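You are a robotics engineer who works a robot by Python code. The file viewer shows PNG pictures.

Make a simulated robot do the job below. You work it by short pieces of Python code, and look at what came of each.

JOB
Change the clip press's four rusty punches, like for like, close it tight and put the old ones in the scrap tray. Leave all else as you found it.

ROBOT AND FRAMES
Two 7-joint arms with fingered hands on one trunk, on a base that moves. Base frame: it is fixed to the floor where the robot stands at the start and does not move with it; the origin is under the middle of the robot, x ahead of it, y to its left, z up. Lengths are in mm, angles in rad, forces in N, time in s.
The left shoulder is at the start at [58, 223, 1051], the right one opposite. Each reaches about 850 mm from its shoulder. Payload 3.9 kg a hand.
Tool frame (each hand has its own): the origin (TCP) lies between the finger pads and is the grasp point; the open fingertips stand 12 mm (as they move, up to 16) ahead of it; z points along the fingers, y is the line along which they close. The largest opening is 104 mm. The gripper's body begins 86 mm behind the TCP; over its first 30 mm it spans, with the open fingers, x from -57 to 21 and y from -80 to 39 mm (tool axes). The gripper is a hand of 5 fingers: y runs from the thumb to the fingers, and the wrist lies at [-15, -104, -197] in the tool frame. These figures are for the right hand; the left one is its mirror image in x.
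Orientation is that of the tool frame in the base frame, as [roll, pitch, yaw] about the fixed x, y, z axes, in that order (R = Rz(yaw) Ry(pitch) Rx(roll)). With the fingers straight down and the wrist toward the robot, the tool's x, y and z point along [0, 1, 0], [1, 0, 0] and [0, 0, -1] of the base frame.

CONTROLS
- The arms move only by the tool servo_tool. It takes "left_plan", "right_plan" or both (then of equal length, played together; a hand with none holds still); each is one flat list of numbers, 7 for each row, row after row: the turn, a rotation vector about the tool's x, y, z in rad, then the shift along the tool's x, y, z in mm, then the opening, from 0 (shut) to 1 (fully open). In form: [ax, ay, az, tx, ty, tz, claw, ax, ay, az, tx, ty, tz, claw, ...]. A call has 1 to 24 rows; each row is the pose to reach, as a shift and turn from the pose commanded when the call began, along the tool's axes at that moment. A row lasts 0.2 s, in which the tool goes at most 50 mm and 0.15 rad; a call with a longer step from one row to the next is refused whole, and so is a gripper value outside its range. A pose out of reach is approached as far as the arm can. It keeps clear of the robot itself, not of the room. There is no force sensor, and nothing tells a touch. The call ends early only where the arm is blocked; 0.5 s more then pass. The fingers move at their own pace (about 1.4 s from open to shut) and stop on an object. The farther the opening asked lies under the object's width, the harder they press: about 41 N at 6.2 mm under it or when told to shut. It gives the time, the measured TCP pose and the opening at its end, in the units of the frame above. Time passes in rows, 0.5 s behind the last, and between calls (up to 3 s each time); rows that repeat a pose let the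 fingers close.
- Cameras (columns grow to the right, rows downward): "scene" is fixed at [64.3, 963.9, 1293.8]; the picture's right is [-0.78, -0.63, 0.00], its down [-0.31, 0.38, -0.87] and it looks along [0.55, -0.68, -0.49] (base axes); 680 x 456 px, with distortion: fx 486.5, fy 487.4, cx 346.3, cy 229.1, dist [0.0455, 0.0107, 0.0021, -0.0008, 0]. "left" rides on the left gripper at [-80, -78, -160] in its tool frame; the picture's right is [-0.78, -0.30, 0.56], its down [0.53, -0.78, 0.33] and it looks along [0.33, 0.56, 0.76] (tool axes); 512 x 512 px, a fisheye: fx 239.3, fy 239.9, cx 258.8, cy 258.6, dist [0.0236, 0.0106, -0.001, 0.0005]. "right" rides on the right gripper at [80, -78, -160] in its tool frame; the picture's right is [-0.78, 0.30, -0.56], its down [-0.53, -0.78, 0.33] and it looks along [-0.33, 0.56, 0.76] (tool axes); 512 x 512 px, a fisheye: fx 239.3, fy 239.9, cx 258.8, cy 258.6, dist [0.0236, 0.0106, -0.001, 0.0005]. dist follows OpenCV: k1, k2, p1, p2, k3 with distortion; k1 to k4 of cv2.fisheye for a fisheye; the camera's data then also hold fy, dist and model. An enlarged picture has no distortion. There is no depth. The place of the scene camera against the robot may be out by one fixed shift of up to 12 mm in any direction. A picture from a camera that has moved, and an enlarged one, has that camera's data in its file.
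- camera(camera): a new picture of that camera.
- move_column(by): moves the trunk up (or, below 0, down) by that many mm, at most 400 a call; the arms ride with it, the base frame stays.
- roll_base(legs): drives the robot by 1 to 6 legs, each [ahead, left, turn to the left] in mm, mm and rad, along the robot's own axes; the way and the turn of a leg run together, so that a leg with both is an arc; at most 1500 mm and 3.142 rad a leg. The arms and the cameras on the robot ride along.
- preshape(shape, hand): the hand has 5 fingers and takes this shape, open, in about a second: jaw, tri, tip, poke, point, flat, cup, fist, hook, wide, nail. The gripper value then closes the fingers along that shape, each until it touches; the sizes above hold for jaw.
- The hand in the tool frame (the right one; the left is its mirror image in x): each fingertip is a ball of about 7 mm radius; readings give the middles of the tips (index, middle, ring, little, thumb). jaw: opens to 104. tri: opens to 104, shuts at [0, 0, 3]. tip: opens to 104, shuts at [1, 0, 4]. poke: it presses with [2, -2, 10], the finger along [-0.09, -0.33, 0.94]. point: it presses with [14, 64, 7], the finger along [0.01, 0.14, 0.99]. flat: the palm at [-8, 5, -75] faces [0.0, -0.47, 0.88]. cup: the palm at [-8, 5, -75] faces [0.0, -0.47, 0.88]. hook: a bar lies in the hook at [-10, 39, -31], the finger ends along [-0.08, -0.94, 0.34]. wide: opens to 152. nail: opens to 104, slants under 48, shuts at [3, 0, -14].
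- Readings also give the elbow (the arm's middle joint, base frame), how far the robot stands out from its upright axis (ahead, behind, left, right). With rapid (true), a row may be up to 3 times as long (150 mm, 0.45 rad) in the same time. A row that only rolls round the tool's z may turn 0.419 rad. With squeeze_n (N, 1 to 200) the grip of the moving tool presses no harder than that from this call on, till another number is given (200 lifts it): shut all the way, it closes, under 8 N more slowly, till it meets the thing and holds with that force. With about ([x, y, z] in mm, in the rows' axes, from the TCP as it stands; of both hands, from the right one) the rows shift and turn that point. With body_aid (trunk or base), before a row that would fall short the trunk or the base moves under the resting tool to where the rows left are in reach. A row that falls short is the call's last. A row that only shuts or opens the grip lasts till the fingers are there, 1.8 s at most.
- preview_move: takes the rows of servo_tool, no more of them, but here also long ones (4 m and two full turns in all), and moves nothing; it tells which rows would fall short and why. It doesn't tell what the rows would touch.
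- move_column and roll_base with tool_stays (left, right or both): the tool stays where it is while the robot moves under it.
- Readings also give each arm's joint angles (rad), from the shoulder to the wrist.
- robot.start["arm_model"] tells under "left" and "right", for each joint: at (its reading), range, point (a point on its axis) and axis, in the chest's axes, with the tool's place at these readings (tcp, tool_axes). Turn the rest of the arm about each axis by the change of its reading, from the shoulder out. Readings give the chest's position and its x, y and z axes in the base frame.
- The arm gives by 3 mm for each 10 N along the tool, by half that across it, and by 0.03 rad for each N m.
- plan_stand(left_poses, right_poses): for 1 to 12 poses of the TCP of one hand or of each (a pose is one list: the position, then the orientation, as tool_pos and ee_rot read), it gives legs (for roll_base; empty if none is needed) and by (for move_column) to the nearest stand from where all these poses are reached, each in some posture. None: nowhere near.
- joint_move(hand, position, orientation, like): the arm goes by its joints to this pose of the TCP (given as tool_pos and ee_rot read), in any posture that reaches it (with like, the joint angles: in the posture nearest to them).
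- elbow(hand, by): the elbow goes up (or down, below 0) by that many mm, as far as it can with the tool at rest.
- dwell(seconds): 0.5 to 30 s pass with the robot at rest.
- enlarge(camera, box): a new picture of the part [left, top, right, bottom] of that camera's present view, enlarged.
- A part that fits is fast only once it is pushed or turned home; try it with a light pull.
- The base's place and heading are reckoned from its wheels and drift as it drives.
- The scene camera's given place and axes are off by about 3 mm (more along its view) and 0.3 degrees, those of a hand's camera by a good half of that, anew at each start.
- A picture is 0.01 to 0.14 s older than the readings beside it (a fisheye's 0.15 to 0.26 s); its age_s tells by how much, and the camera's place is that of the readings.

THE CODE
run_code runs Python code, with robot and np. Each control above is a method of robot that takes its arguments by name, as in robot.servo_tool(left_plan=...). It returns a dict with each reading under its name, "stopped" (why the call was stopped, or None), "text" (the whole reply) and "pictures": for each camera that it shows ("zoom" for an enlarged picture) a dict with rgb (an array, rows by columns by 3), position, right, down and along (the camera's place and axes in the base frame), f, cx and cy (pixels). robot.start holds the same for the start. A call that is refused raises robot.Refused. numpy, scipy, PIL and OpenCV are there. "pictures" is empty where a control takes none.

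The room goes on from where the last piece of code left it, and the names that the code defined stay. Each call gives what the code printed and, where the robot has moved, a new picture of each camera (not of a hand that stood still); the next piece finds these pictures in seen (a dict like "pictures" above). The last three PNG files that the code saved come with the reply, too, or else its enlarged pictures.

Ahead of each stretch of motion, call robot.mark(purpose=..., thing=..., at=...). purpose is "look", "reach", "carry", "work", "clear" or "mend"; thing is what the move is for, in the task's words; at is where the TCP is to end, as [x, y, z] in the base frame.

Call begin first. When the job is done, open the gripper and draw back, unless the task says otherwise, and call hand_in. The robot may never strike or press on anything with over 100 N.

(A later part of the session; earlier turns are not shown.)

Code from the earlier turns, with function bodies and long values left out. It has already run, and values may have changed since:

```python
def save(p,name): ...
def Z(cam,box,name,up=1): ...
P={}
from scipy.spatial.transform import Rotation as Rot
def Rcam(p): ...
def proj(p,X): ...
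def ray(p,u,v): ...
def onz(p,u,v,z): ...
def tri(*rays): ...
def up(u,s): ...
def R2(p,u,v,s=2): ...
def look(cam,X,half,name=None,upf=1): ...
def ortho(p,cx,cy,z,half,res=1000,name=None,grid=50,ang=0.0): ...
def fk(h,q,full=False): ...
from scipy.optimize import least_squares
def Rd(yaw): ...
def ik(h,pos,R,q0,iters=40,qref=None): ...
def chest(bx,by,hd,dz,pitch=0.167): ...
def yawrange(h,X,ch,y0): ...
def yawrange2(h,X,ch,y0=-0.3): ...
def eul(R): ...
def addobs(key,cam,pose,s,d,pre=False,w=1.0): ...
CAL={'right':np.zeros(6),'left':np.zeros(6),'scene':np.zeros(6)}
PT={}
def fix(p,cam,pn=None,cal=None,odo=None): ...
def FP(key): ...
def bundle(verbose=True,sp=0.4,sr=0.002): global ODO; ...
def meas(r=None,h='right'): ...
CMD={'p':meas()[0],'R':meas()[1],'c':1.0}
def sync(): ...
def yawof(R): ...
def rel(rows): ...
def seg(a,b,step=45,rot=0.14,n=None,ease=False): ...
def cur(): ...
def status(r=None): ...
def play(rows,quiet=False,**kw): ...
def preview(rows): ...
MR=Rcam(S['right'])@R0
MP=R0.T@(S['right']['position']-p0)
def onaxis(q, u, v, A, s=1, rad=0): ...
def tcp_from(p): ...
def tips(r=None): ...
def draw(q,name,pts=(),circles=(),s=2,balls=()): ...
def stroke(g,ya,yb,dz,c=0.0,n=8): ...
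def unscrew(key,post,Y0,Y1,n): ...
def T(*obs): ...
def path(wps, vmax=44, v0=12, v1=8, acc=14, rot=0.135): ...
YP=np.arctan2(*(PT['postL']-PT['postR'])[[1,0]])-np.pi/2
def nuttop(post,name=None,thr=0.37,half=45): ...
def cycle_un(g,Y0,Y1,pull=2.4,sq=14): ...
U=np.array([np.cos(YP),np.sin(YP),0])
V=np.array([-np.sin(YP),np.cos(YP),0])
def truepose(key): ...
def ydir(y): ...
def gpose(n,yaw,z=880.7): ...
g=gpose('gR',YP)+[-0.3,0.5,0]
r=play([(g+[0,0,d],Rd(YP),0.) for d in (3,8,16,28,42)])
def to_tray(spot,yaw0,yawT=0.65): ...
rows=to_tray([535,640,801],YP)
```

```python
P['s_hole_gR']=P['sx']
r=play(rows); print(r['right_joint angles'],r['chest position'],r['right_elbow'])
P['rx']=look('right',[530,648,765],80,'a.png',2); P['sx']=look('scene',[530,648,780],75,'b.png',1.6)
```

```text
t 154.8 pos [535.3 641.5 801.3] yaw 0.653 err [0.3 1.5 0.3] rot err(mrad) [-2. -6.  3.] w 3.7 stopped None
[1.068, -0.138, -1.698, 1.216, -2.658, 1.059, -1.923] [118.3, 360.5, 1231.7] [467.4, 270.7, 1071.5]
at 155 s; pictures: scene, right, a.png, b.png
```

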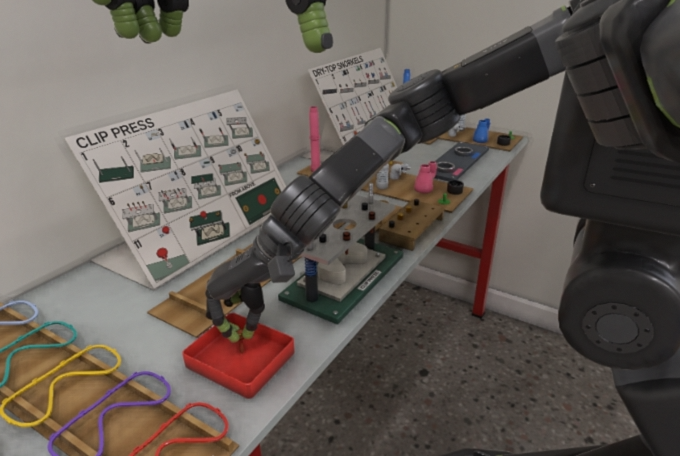

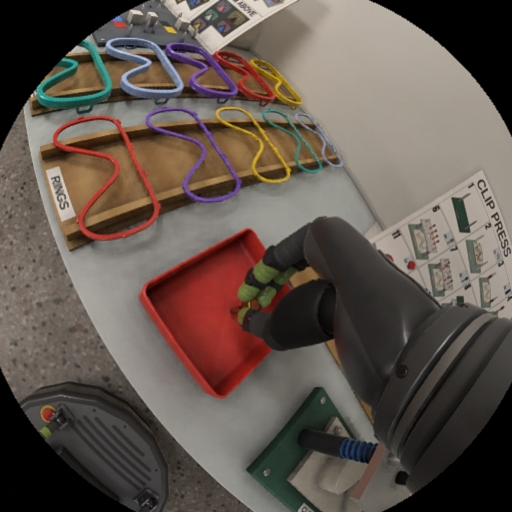

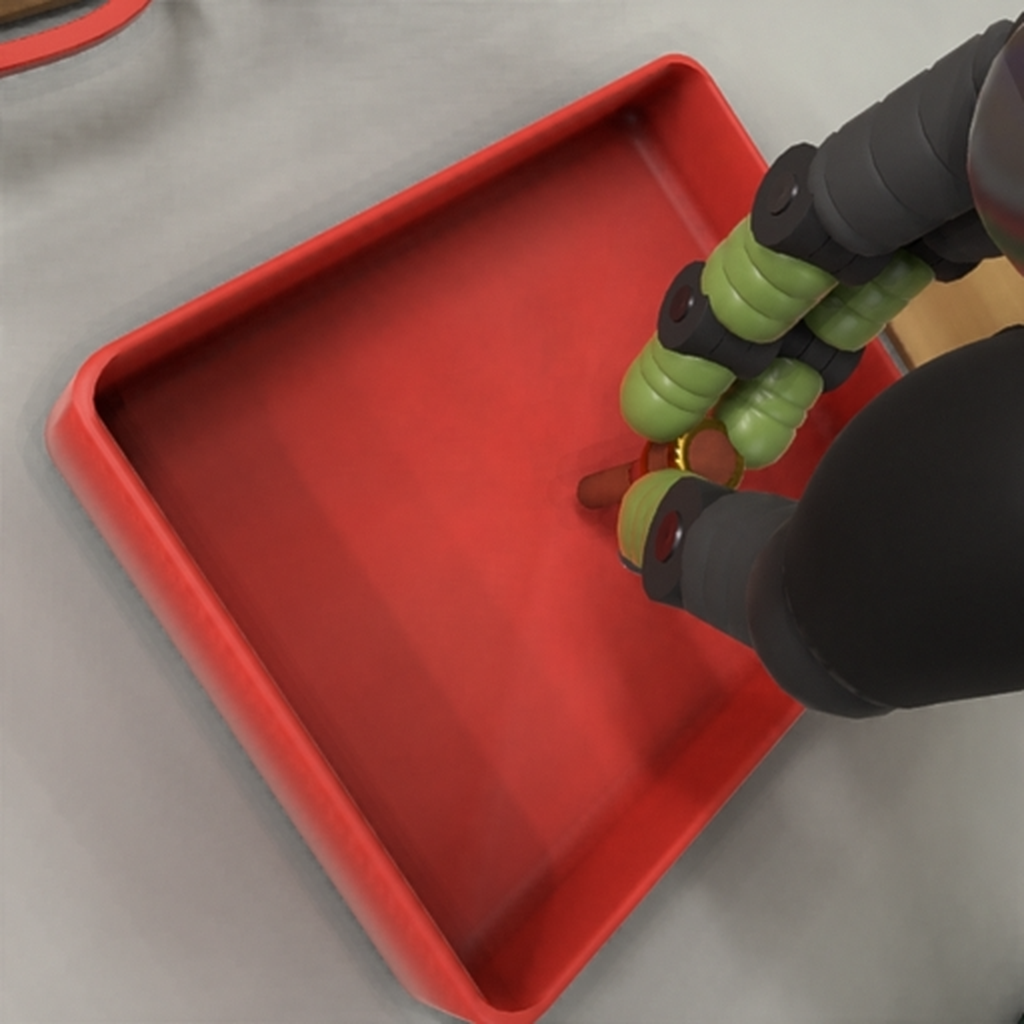

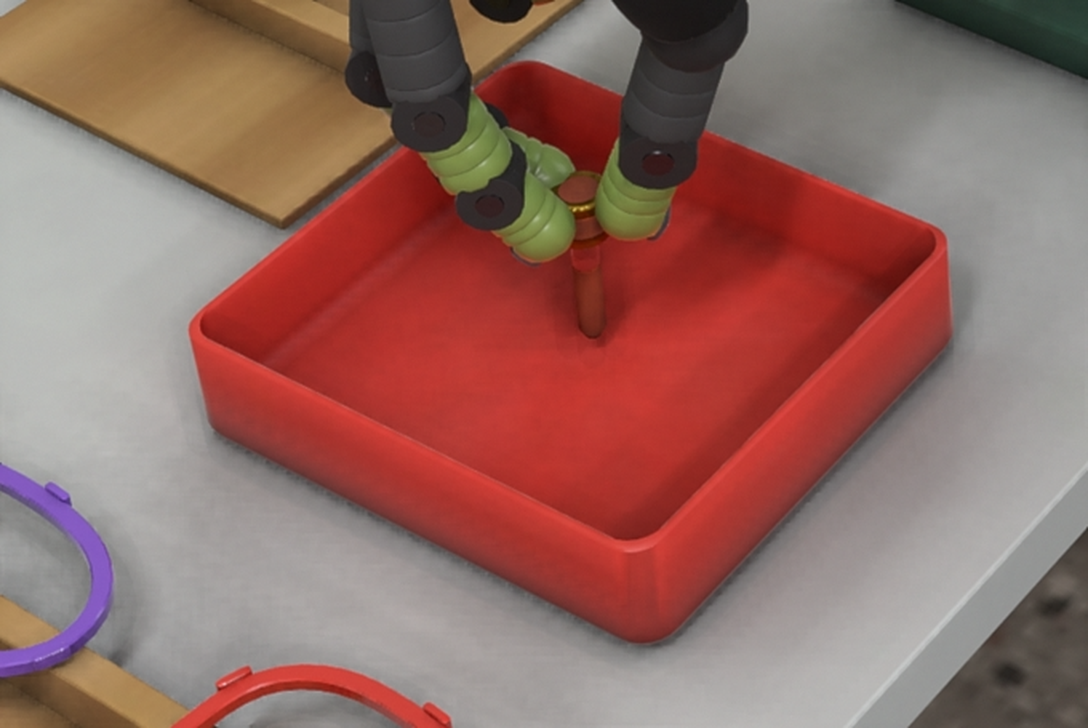

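```python
def xdir(y): return np.array([-np.sin(y),np.cos(y),0])
def release_tray():
    p=CMD['p']-[0,0,2]; R=CMD['R']; robot.mark(purpose='clear',thing='rusty punch in the scrap tray',at=list(p+[0,0,30]))
    play([(p,R,0.),(p,R,.28)],quiet=True)
def from_tray(g,yaw,thing):
    p=CMD['p'].copy(); y0=yawof(CMD['R']); robot.mark(purpose='reach',thing=thing,at=list(g))
    wp=[(p+[0,0,45],y0,.28),(np.array([p[0],p[1]-45,925]),y0+(yaw-y0)*.3,.28),(np.array([(p[0]+g[0])/2,490,950]),y0+(yaw-y0)*.7,.28),(g+[0,0,45],yaw,.28),(g+[0,0,20],yaw,.27)]
    return path(wp,v0=18,v1=10)
release_tray()
g=gpose('gL',YP)-1.0*xdir(YP)
r=play(from_tray(g,YP,'second rusty gold punch')); print(r['right_fingertips'])
P['rx']=look('right',PT['gL']+V*20-U*30,70,'a.png',2); P['sx']=look('scene',[530,648,770],75,'b.png',1.6)
```

```text
t 159.5 pos [582.2 401.2 901.9] yaw 0.136 err [-1.84  1.2   1.2 ] rot err(mrad) [2. 1. 9.] w 28.4 stopped None
[[8.9, 22.3, 3.7], [-8.8, 21.5, 4.3], [-24.7, -7.4, -55.5], [-37.0, -10.0, -62.1], [0.5, -23.2, 2.7]]
at 159 s; pictures: scene, right, a.png, b.png
```

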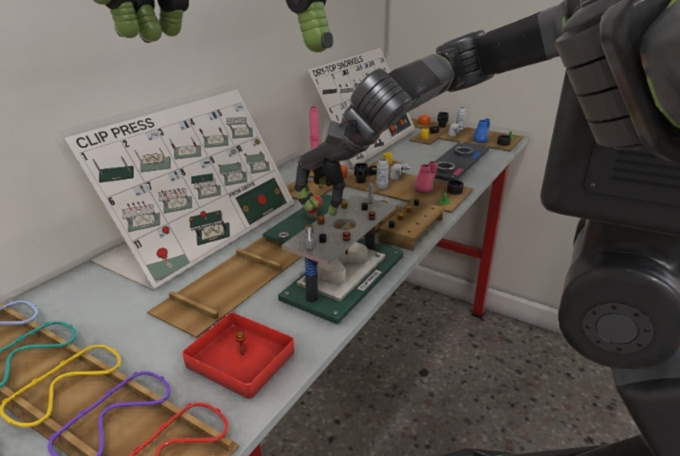

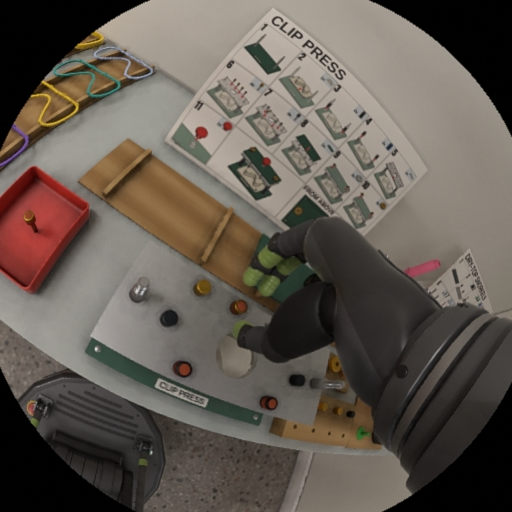

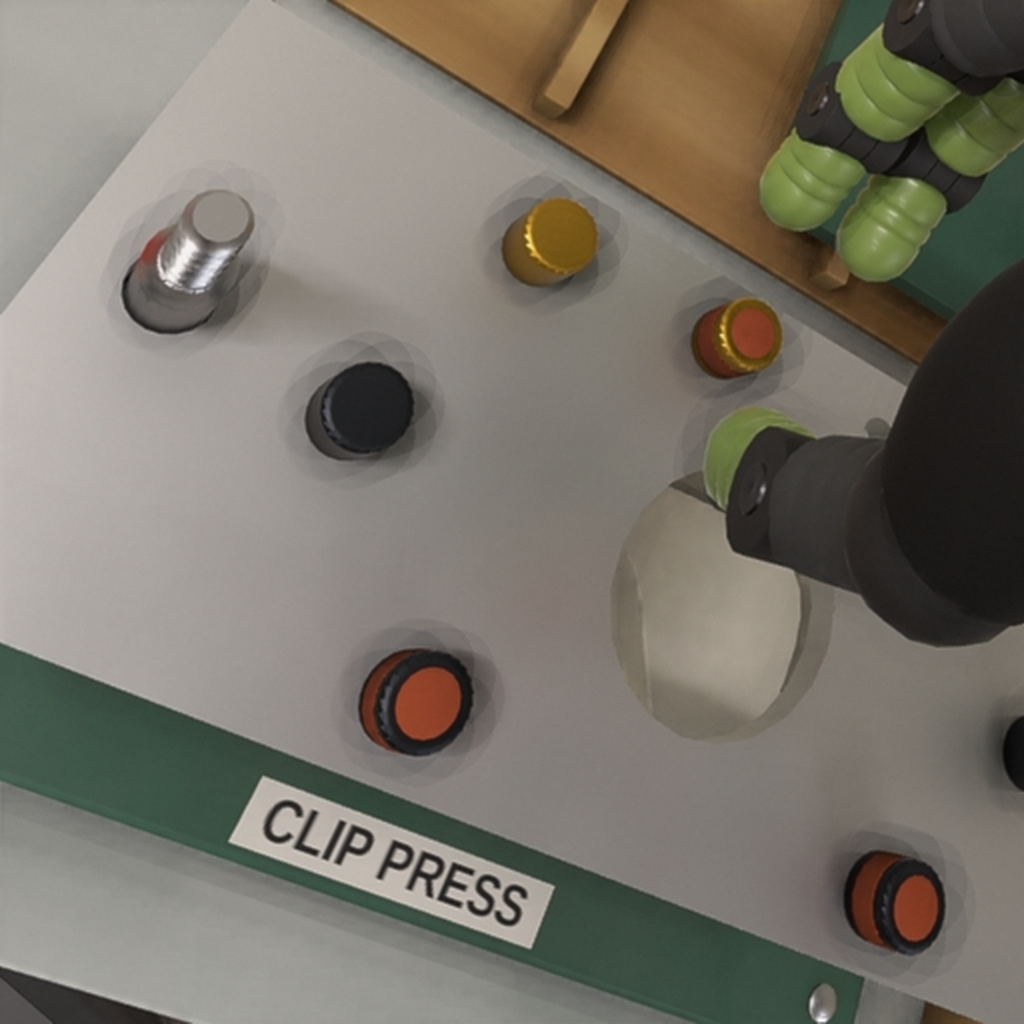

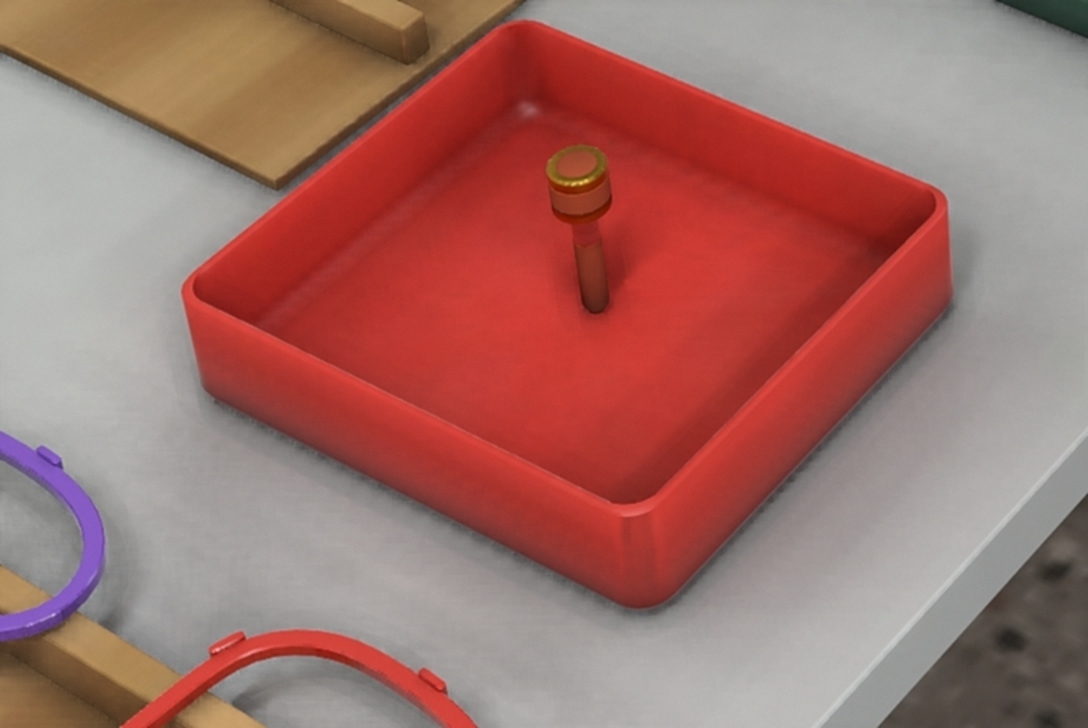

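```python
def pnp(p,obs,s=2,sp=2.0,sr=0.003):
    names=list(obs); X=np.array([PT[n] for n in names]); uv=np.array([[up(obs[n][0],s),up(obs[n][1],s)] for n in names])
    f=lambda x: np.r_[((np.atleast_2d(proj(fix(p,'right',x),X))-uv)/0.6).ravel(),x[:3]/sp,x[3:]/sr]
    x=least_squares(f,np.zeros(6),x_scale=[1,1,1,.003,.003,.003]).x
    q=fix(p,'right',x); c=CAL['right']; R=Rot.from_rotvec(c[3:]).as_matrix().T@Rcam(q); pos=q['position']-R.T@c[:3]; Rt=R.T@MR
    print('pnp rms',np.sqrt(np.mean(f(x)[:-6]**2))*0.6,'true-cmd',pos-Rt@MP-CMD['p'],'rot',Rot.from_matrix(Rt@CMD['R'].T).as_rotvec()*1000)
    return q,pos-Rt@MP,Rt
q,tp,tR=pnp(P['rx'],dict(postL=(220,215),gLL=(562,235),gL=(752,330),kL=(369,406),fL=(428,703),fR=(915,907),screwFR=(822,1002)))
g2=g-(tp-CMD['p'])
def pinch(g,yaw):
    return play([(g+[0,0,10],Rd(yaw),.26),(g+[0,0,3],Rd(yaw),.25),(g,Rd(yaw),.25),(g,Rd(yaw),0.0)],squeeze_n=10)
r=pinch(g2,YP); print(r['right_fingertips'])
P['rx']=look('right',PT['gL'],35,'a.png',2); P['sx']=look('scene',PT['gL'],35,'b.png',1.6)
```

```text
pnp rms 0.4235314573599543 true-cmd [-0.63  0.93  1.58] rot [-2.71  2.54  9.53]
t 161.7 pos [584.4 400.3 880.2] yaw 0.136 err [-0.27  1.23  1.08] rot err(mrad) [2. 1. 9.] w 5.1 stopped None
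[[8.8, 10.8, 3.6], [-8.2, 8.4, 3.8], [-24.9, -6.6, -58.3], [-35.9, -7.7, -63.4], [0.0, -8.6, 3.4]]
at 162 s; pictures: scene, right, a.png, b.png
```

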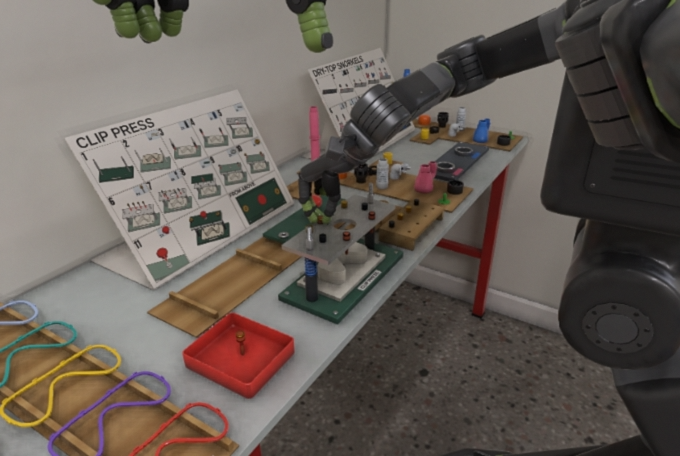

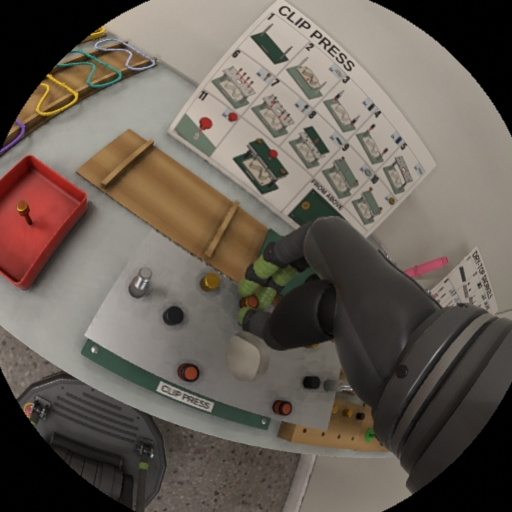

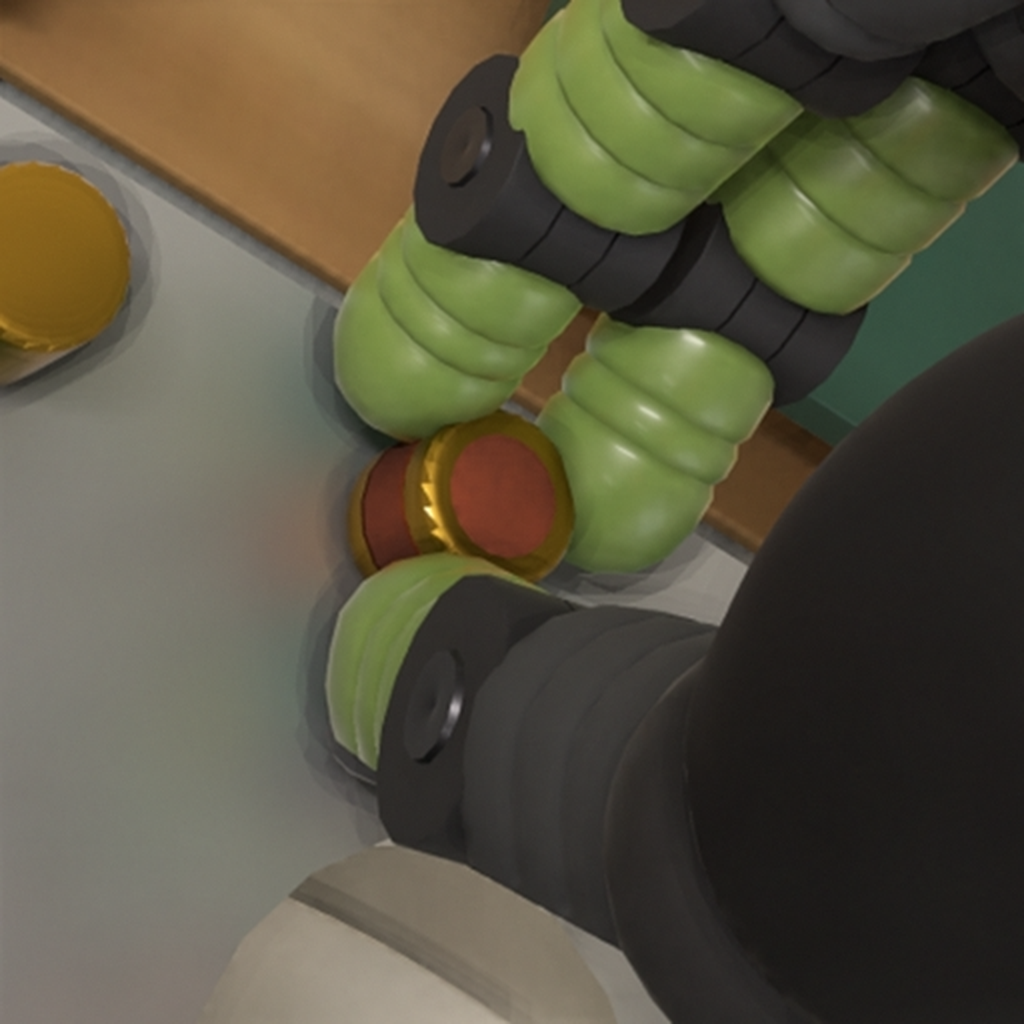

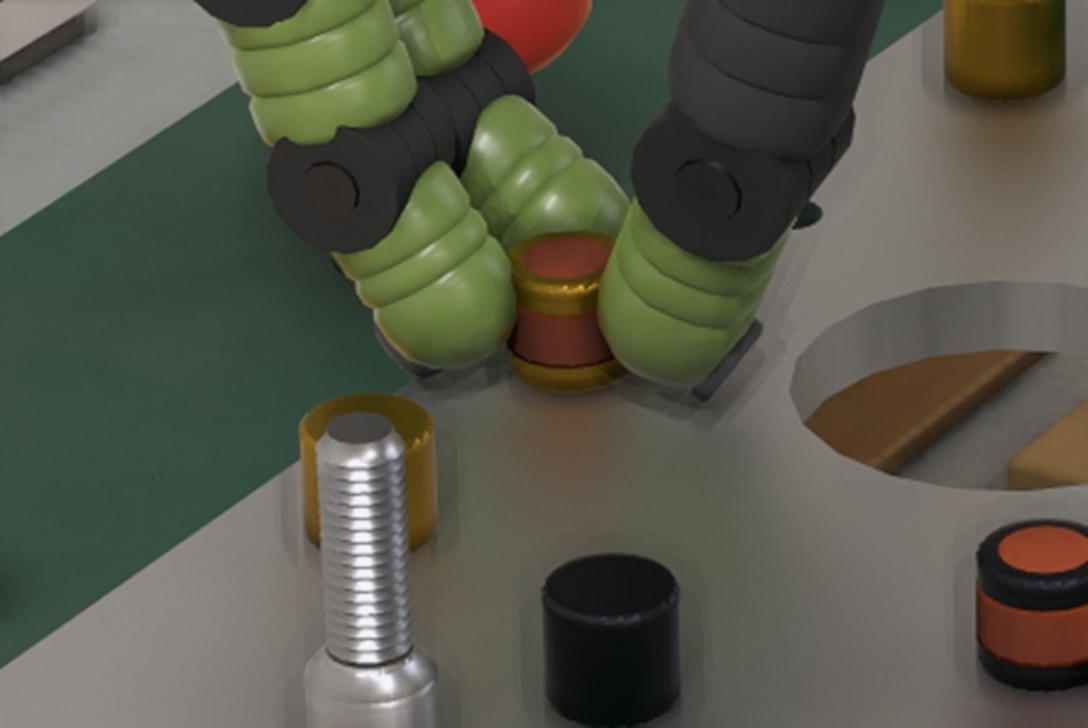

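```python
def pull(g,yaw,thing):
    robot.mark(purpose='work',thing=thing,at=list(g+[0,0,42]))
    return play([(g+[0,0,d],Rd(yaw),0.) for d in (3,9,19,31,44)],quiet=True)
def lean(R,dirv,a=0.13):
    d=np.array([dirv[0],dirv[1],0.]); d/=np.linalg.norm(d); return Rot.from_rotvec(np.cross([0,0,1],d)*a).as_matrix()@R
r=pull(g2,YP,'second rusty gold punch'); status(); print(r['right_fingertips'])
P['s_hole_gL']=look('scene',PT['gL']+[0,0,15],40,'c.png',1.6)
assert r['right_gripper_width']>2
rows=to_tray([535,609,802],YP)
RT=Rd(0.65)
rows+=[(np.array([535,621,800.5]),lean(RT,[-1,0],0.07),0.),(np.array([533,632,799.5]),lean(RT,[-1,0],0.16),0.)]
r=play(rows)
P['sx']=look('scene',[530,648,770],75,'b.png',1.6)
```

```text
t 163.3 pos [585.2 402.  922.9] yaw 0.136 err [ 0.53  2.93 -0.22] rot err(mrad) [2. 1. 9.] w 4.6 stopped None
[[8.8, 10.8, 3.6], [-8.2, 8.4, 3.8], [-25.2, -3.2, -65.3], [-36.7, -5.8, -70.1], [0.0, -8.6, 3.4]]
t 166.3 pos [530.6 633.5 797.5] yaw 0.657 err [-2.4  1.5 -2. ] rot err(mrad) [-1. -6. -0.] w 3.7 stopped None
at 166 s; pictures: scene, right, c.png, b.png
```

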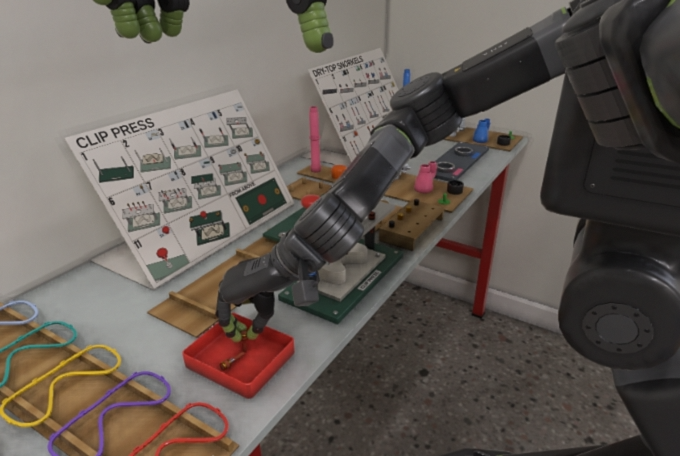

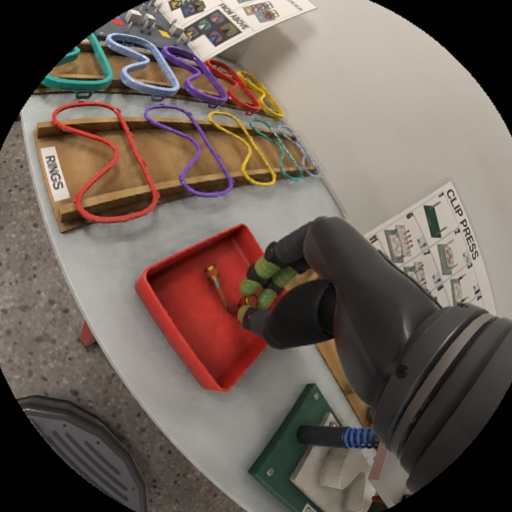

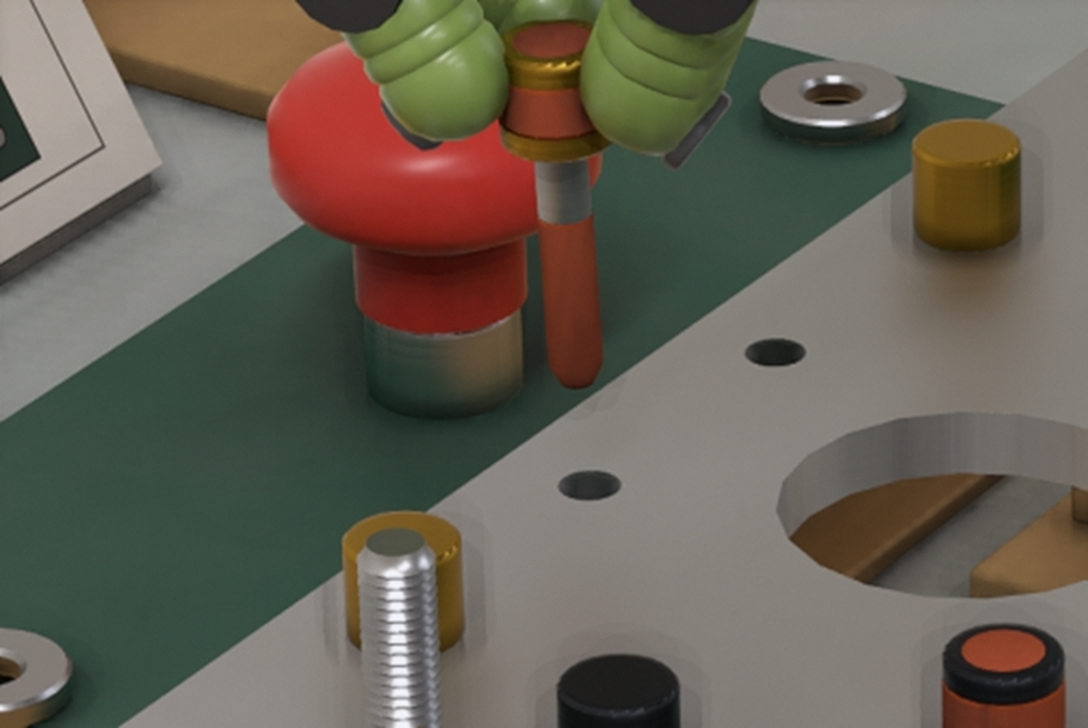

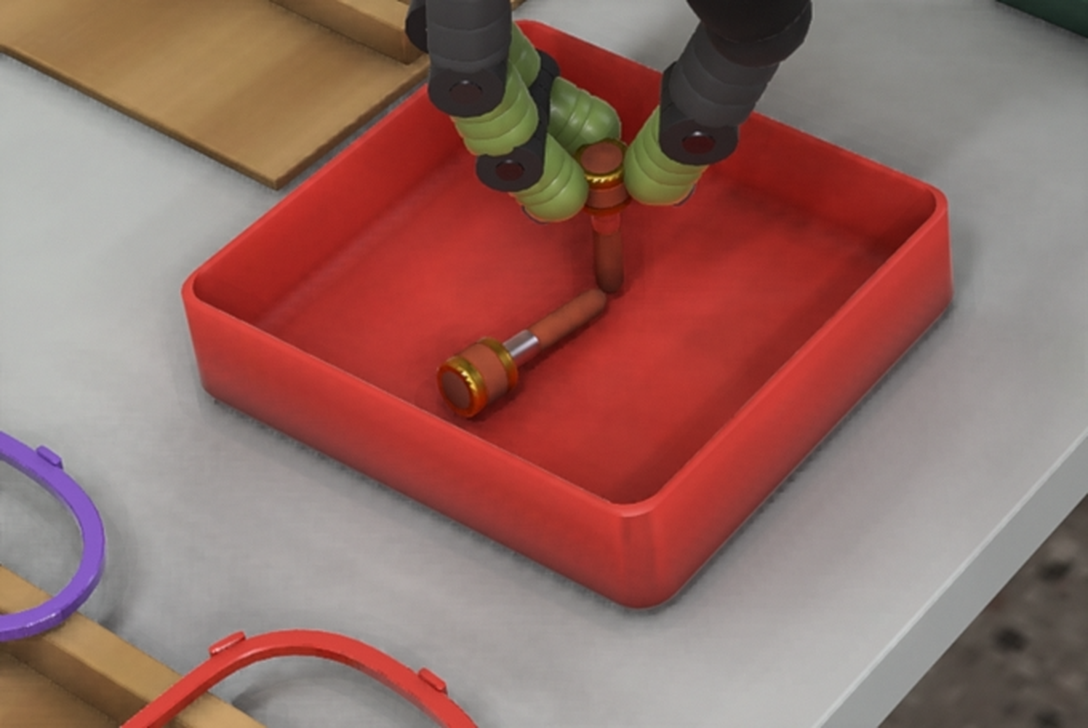

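```python
robot.mark(purpose='clear',thing='rusty punch in the scrap tray',at=[525,632,840])
p=CMD['p']+[-9,0,-0.5]; R=CMD['R']
play([(p,R,0.),(p,R,.28)],quiet=True)
yL=YP-0.25
g=gpose('fL',yL)
rows=from_tray(g,yL,'rusty black punch, front left')
rows[0]=(rows[0][0],lean(rows[0][1],[-1,0],0.08),rows[0][2])
r=play(rows); print(r['right_fingertips'])
P['rx']=look('right',PT['fL']+V*10+U*20,70,'a.png',2); P['sx']=look('scene',[530,648,770],75,'b.png',1.6)
```

```text
t 171.2 pos [509.3 419.6 900.3] yaw -0.118 err [-1.5   2.45 -0.4 ] rot err(mrad) [ 1. -3.  5.] w 28.2 stopped None
[[8.5, 22.2, 4.3], [-9.7, 21.5, 3.7], [-25.4, -7.4, -54.9], [-36.2, -8.2, -62.5], [0.1, -21.8, 2.8]]
at 171 s; pictures: scene, right, a.png, b.png
```

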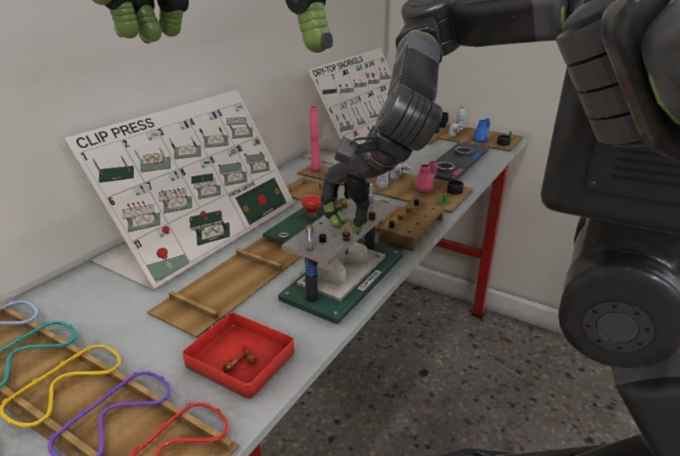

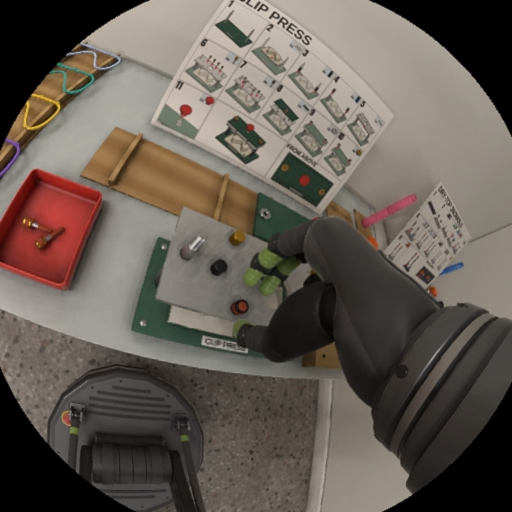

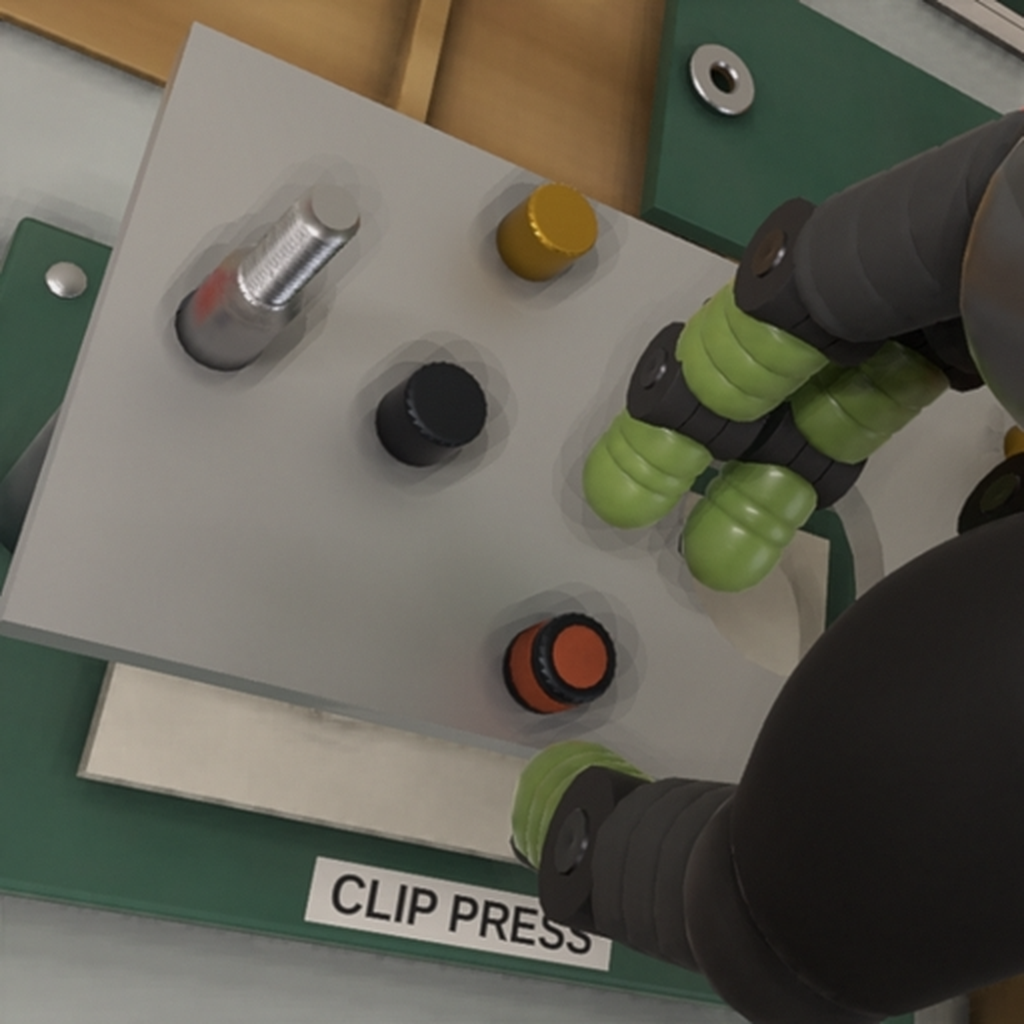

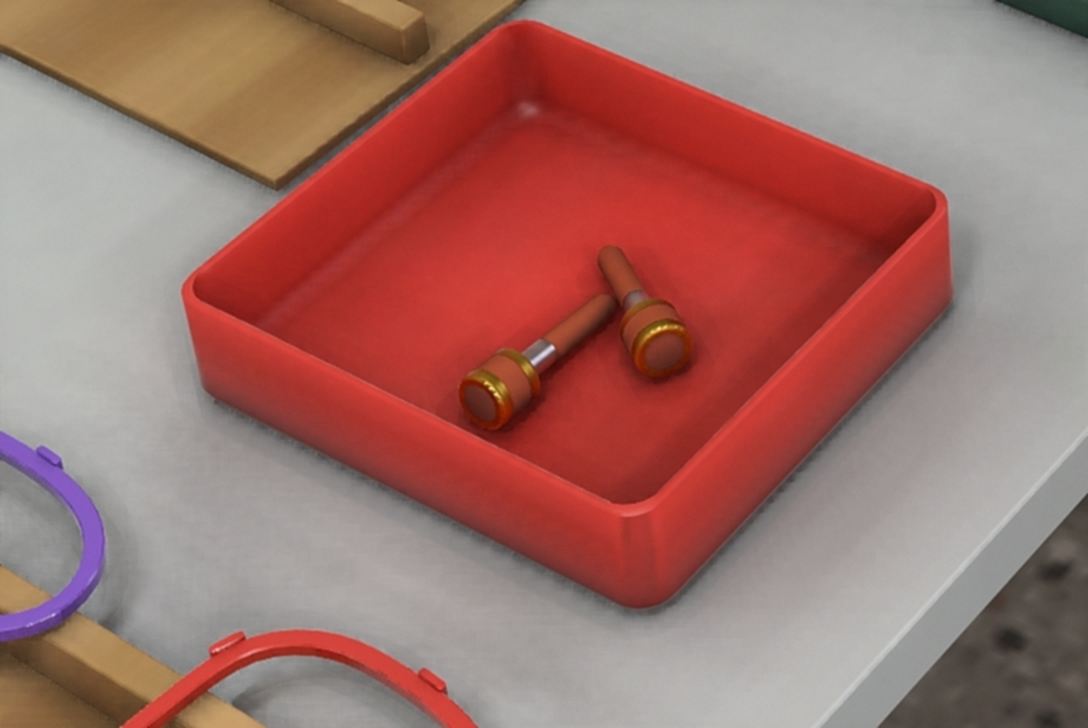

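```python
q,tp,tR=pnp(P['rx'],dict(postL=(335,209),gLL=(564,220),kL=(448,404),fL=(580,656),screwBL=(66,279)))
g2=g-(tp-CMD['p'])
r=pinch(g2,yL); print(r['right_fingertips'])
r=pull(g2,yL,'rusty black punch, front left'); status(); print(r['right_fingertips'])
P['s_hole_fL']=look('scene',PT['fL']+[0,0,15],40,'b.png',1.6); P['r_fL']=look('right',PT['fL']+[0,0,20],45,'a.png',2)
```

```text
pnp rms 0.2220414946867819 true-cmd [-0.55  1.21  1.08] rot [-6.12 -0.57  7.43]
t 173.5 pos [509.9 415.1 879.1] yaw -0.118 err [-1.45 -0.84 -0.52] rot err(mrad) [-1. -2.  5.] w 2.8 stopped None
[[9.0, 10.1, 4.2], [-9.8, 8.9, 4.7], [-25.1, -7.2, -58.3], [-37.0, -7.8, -64.2], [0.1, -10.5, 2.7]]
t 174.9 pos [509.8 415.7 924.5] yaw -0.116 err [-1.55 -0.24  0.88] rot err(mrad) [-1. -3.  7.] w 2.5 stopped None
[[8.8, 7.8, 4.7], [-7.7, 9.0, 3.9], [-25.2, -5.1, -65.8], [-36.6, -6.5, -70.8], [-0.4, -11.7, 3.0]]
at 175 s; pictures: scene, right, b.png, a.png
```

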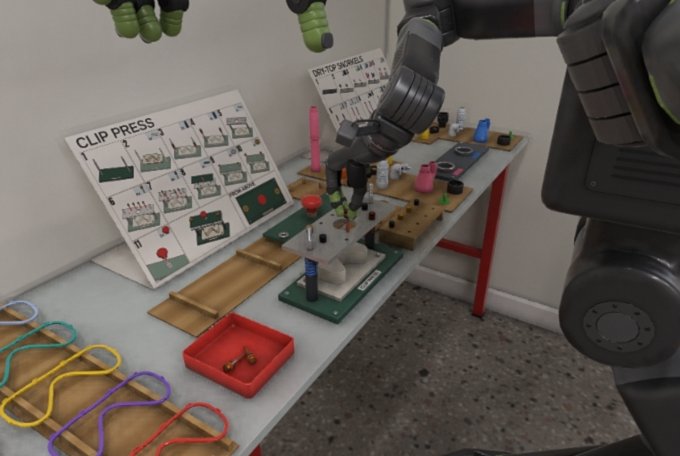

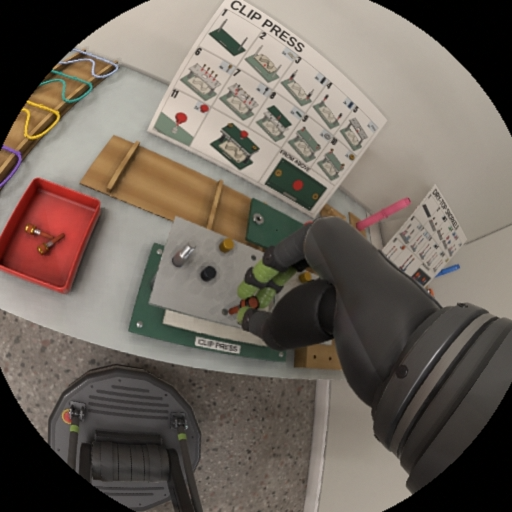

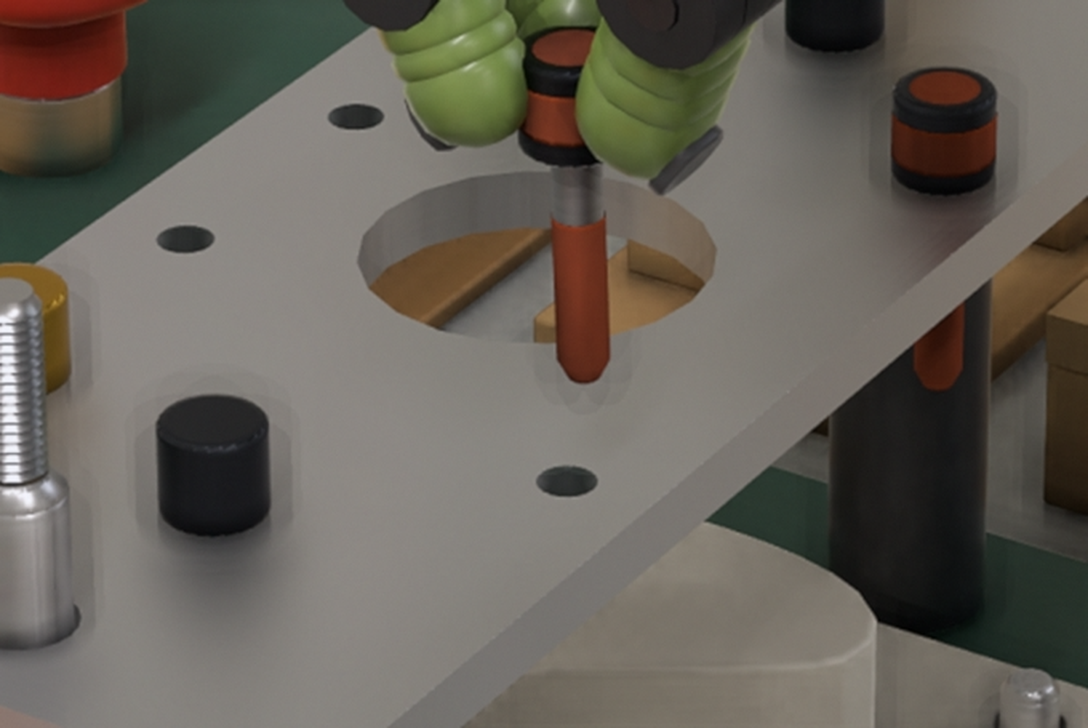

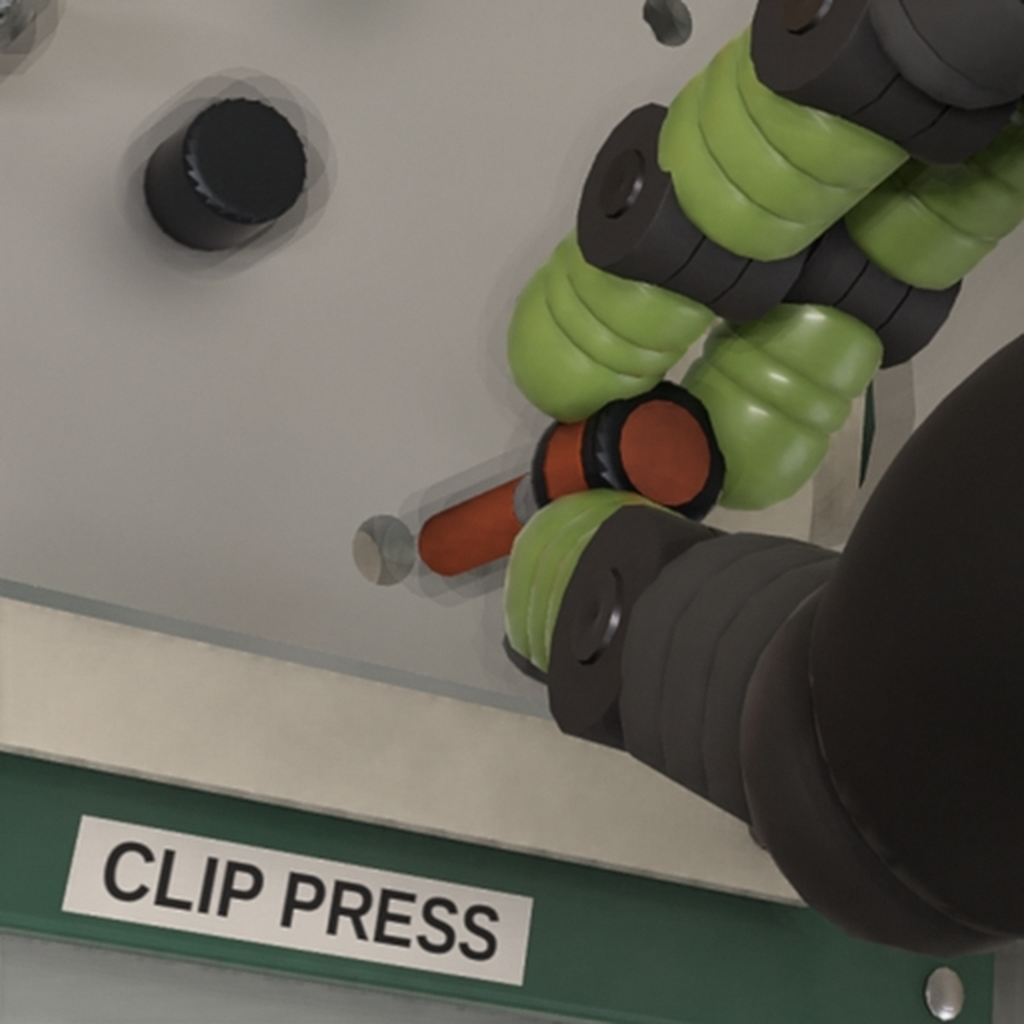

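```python
def lay(spot,yaw0):
    spot=np.array(spot,float); rows=to_tray(spot+[0,0,4],yaw0); RT=Rd(0.65)
    rows+=[(spot+[-5,0,0],lean(RT,[-1,0],0.08),0.),(spot+[-14,0,-1.5],lean(RT,[-1,0],0.16),0.)]
    play(rows)
    robot.mark(purpose='clear',thing='rusty punch in the scrap tray',at=list(spot+[-14,0,40]))
    play([(CMD['p'],CMD['R'],.28)],quiet=True)
lay([548,615,800],yL)
yR=YP+0.55
g=gpose('fR',yR)
rows=from_tray(g,yR,'rusty black punch, front right')
rows[0]=(rows[0][0],lean(rows[0][1],[-1,0],0.08),rows[0][2])
print(preview(rows+[(g,Rd(yR),.25)])[:100])
r=play(rows); print(r['right_fingertips'])
P['rx']=look('right',PT['fR']+V*25+U*15,70,'a.png',2); P['sx']=look('scene',[530,648,770],75,'b.png',1.6); look('scene',PT['fR']+[0,0,30],70,'c.png',1.6);
```

```text
t 178.0 pos [533.3 616.3 799. ] yaw 0.662 err [-0.7  1.3  0.5] rot err(mrad) [ 3. -3.  6.] w 2.5 stopped None
every row is in reach
right fingertips at the last pose, as now bent (base frame): [[534.0, 350.0, 8
t 182.6 pos [523.4 328.7 898.9] yaw 0.679 err [ 1.37  0.31 -1.8 ] rot err(mrad) [ 3. -5.  2.] w 27.3 stopped None
[[9.3, 20.6, 3.7], [-8.5, 22.0, 3.9], [-25.5, -7.0, -55.0], [-35.3, -9.4, -61.6], [0.2, -22.0, 3.5]]
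at 183 s; pictures: scene, right, a.png, b.png, c.png
```

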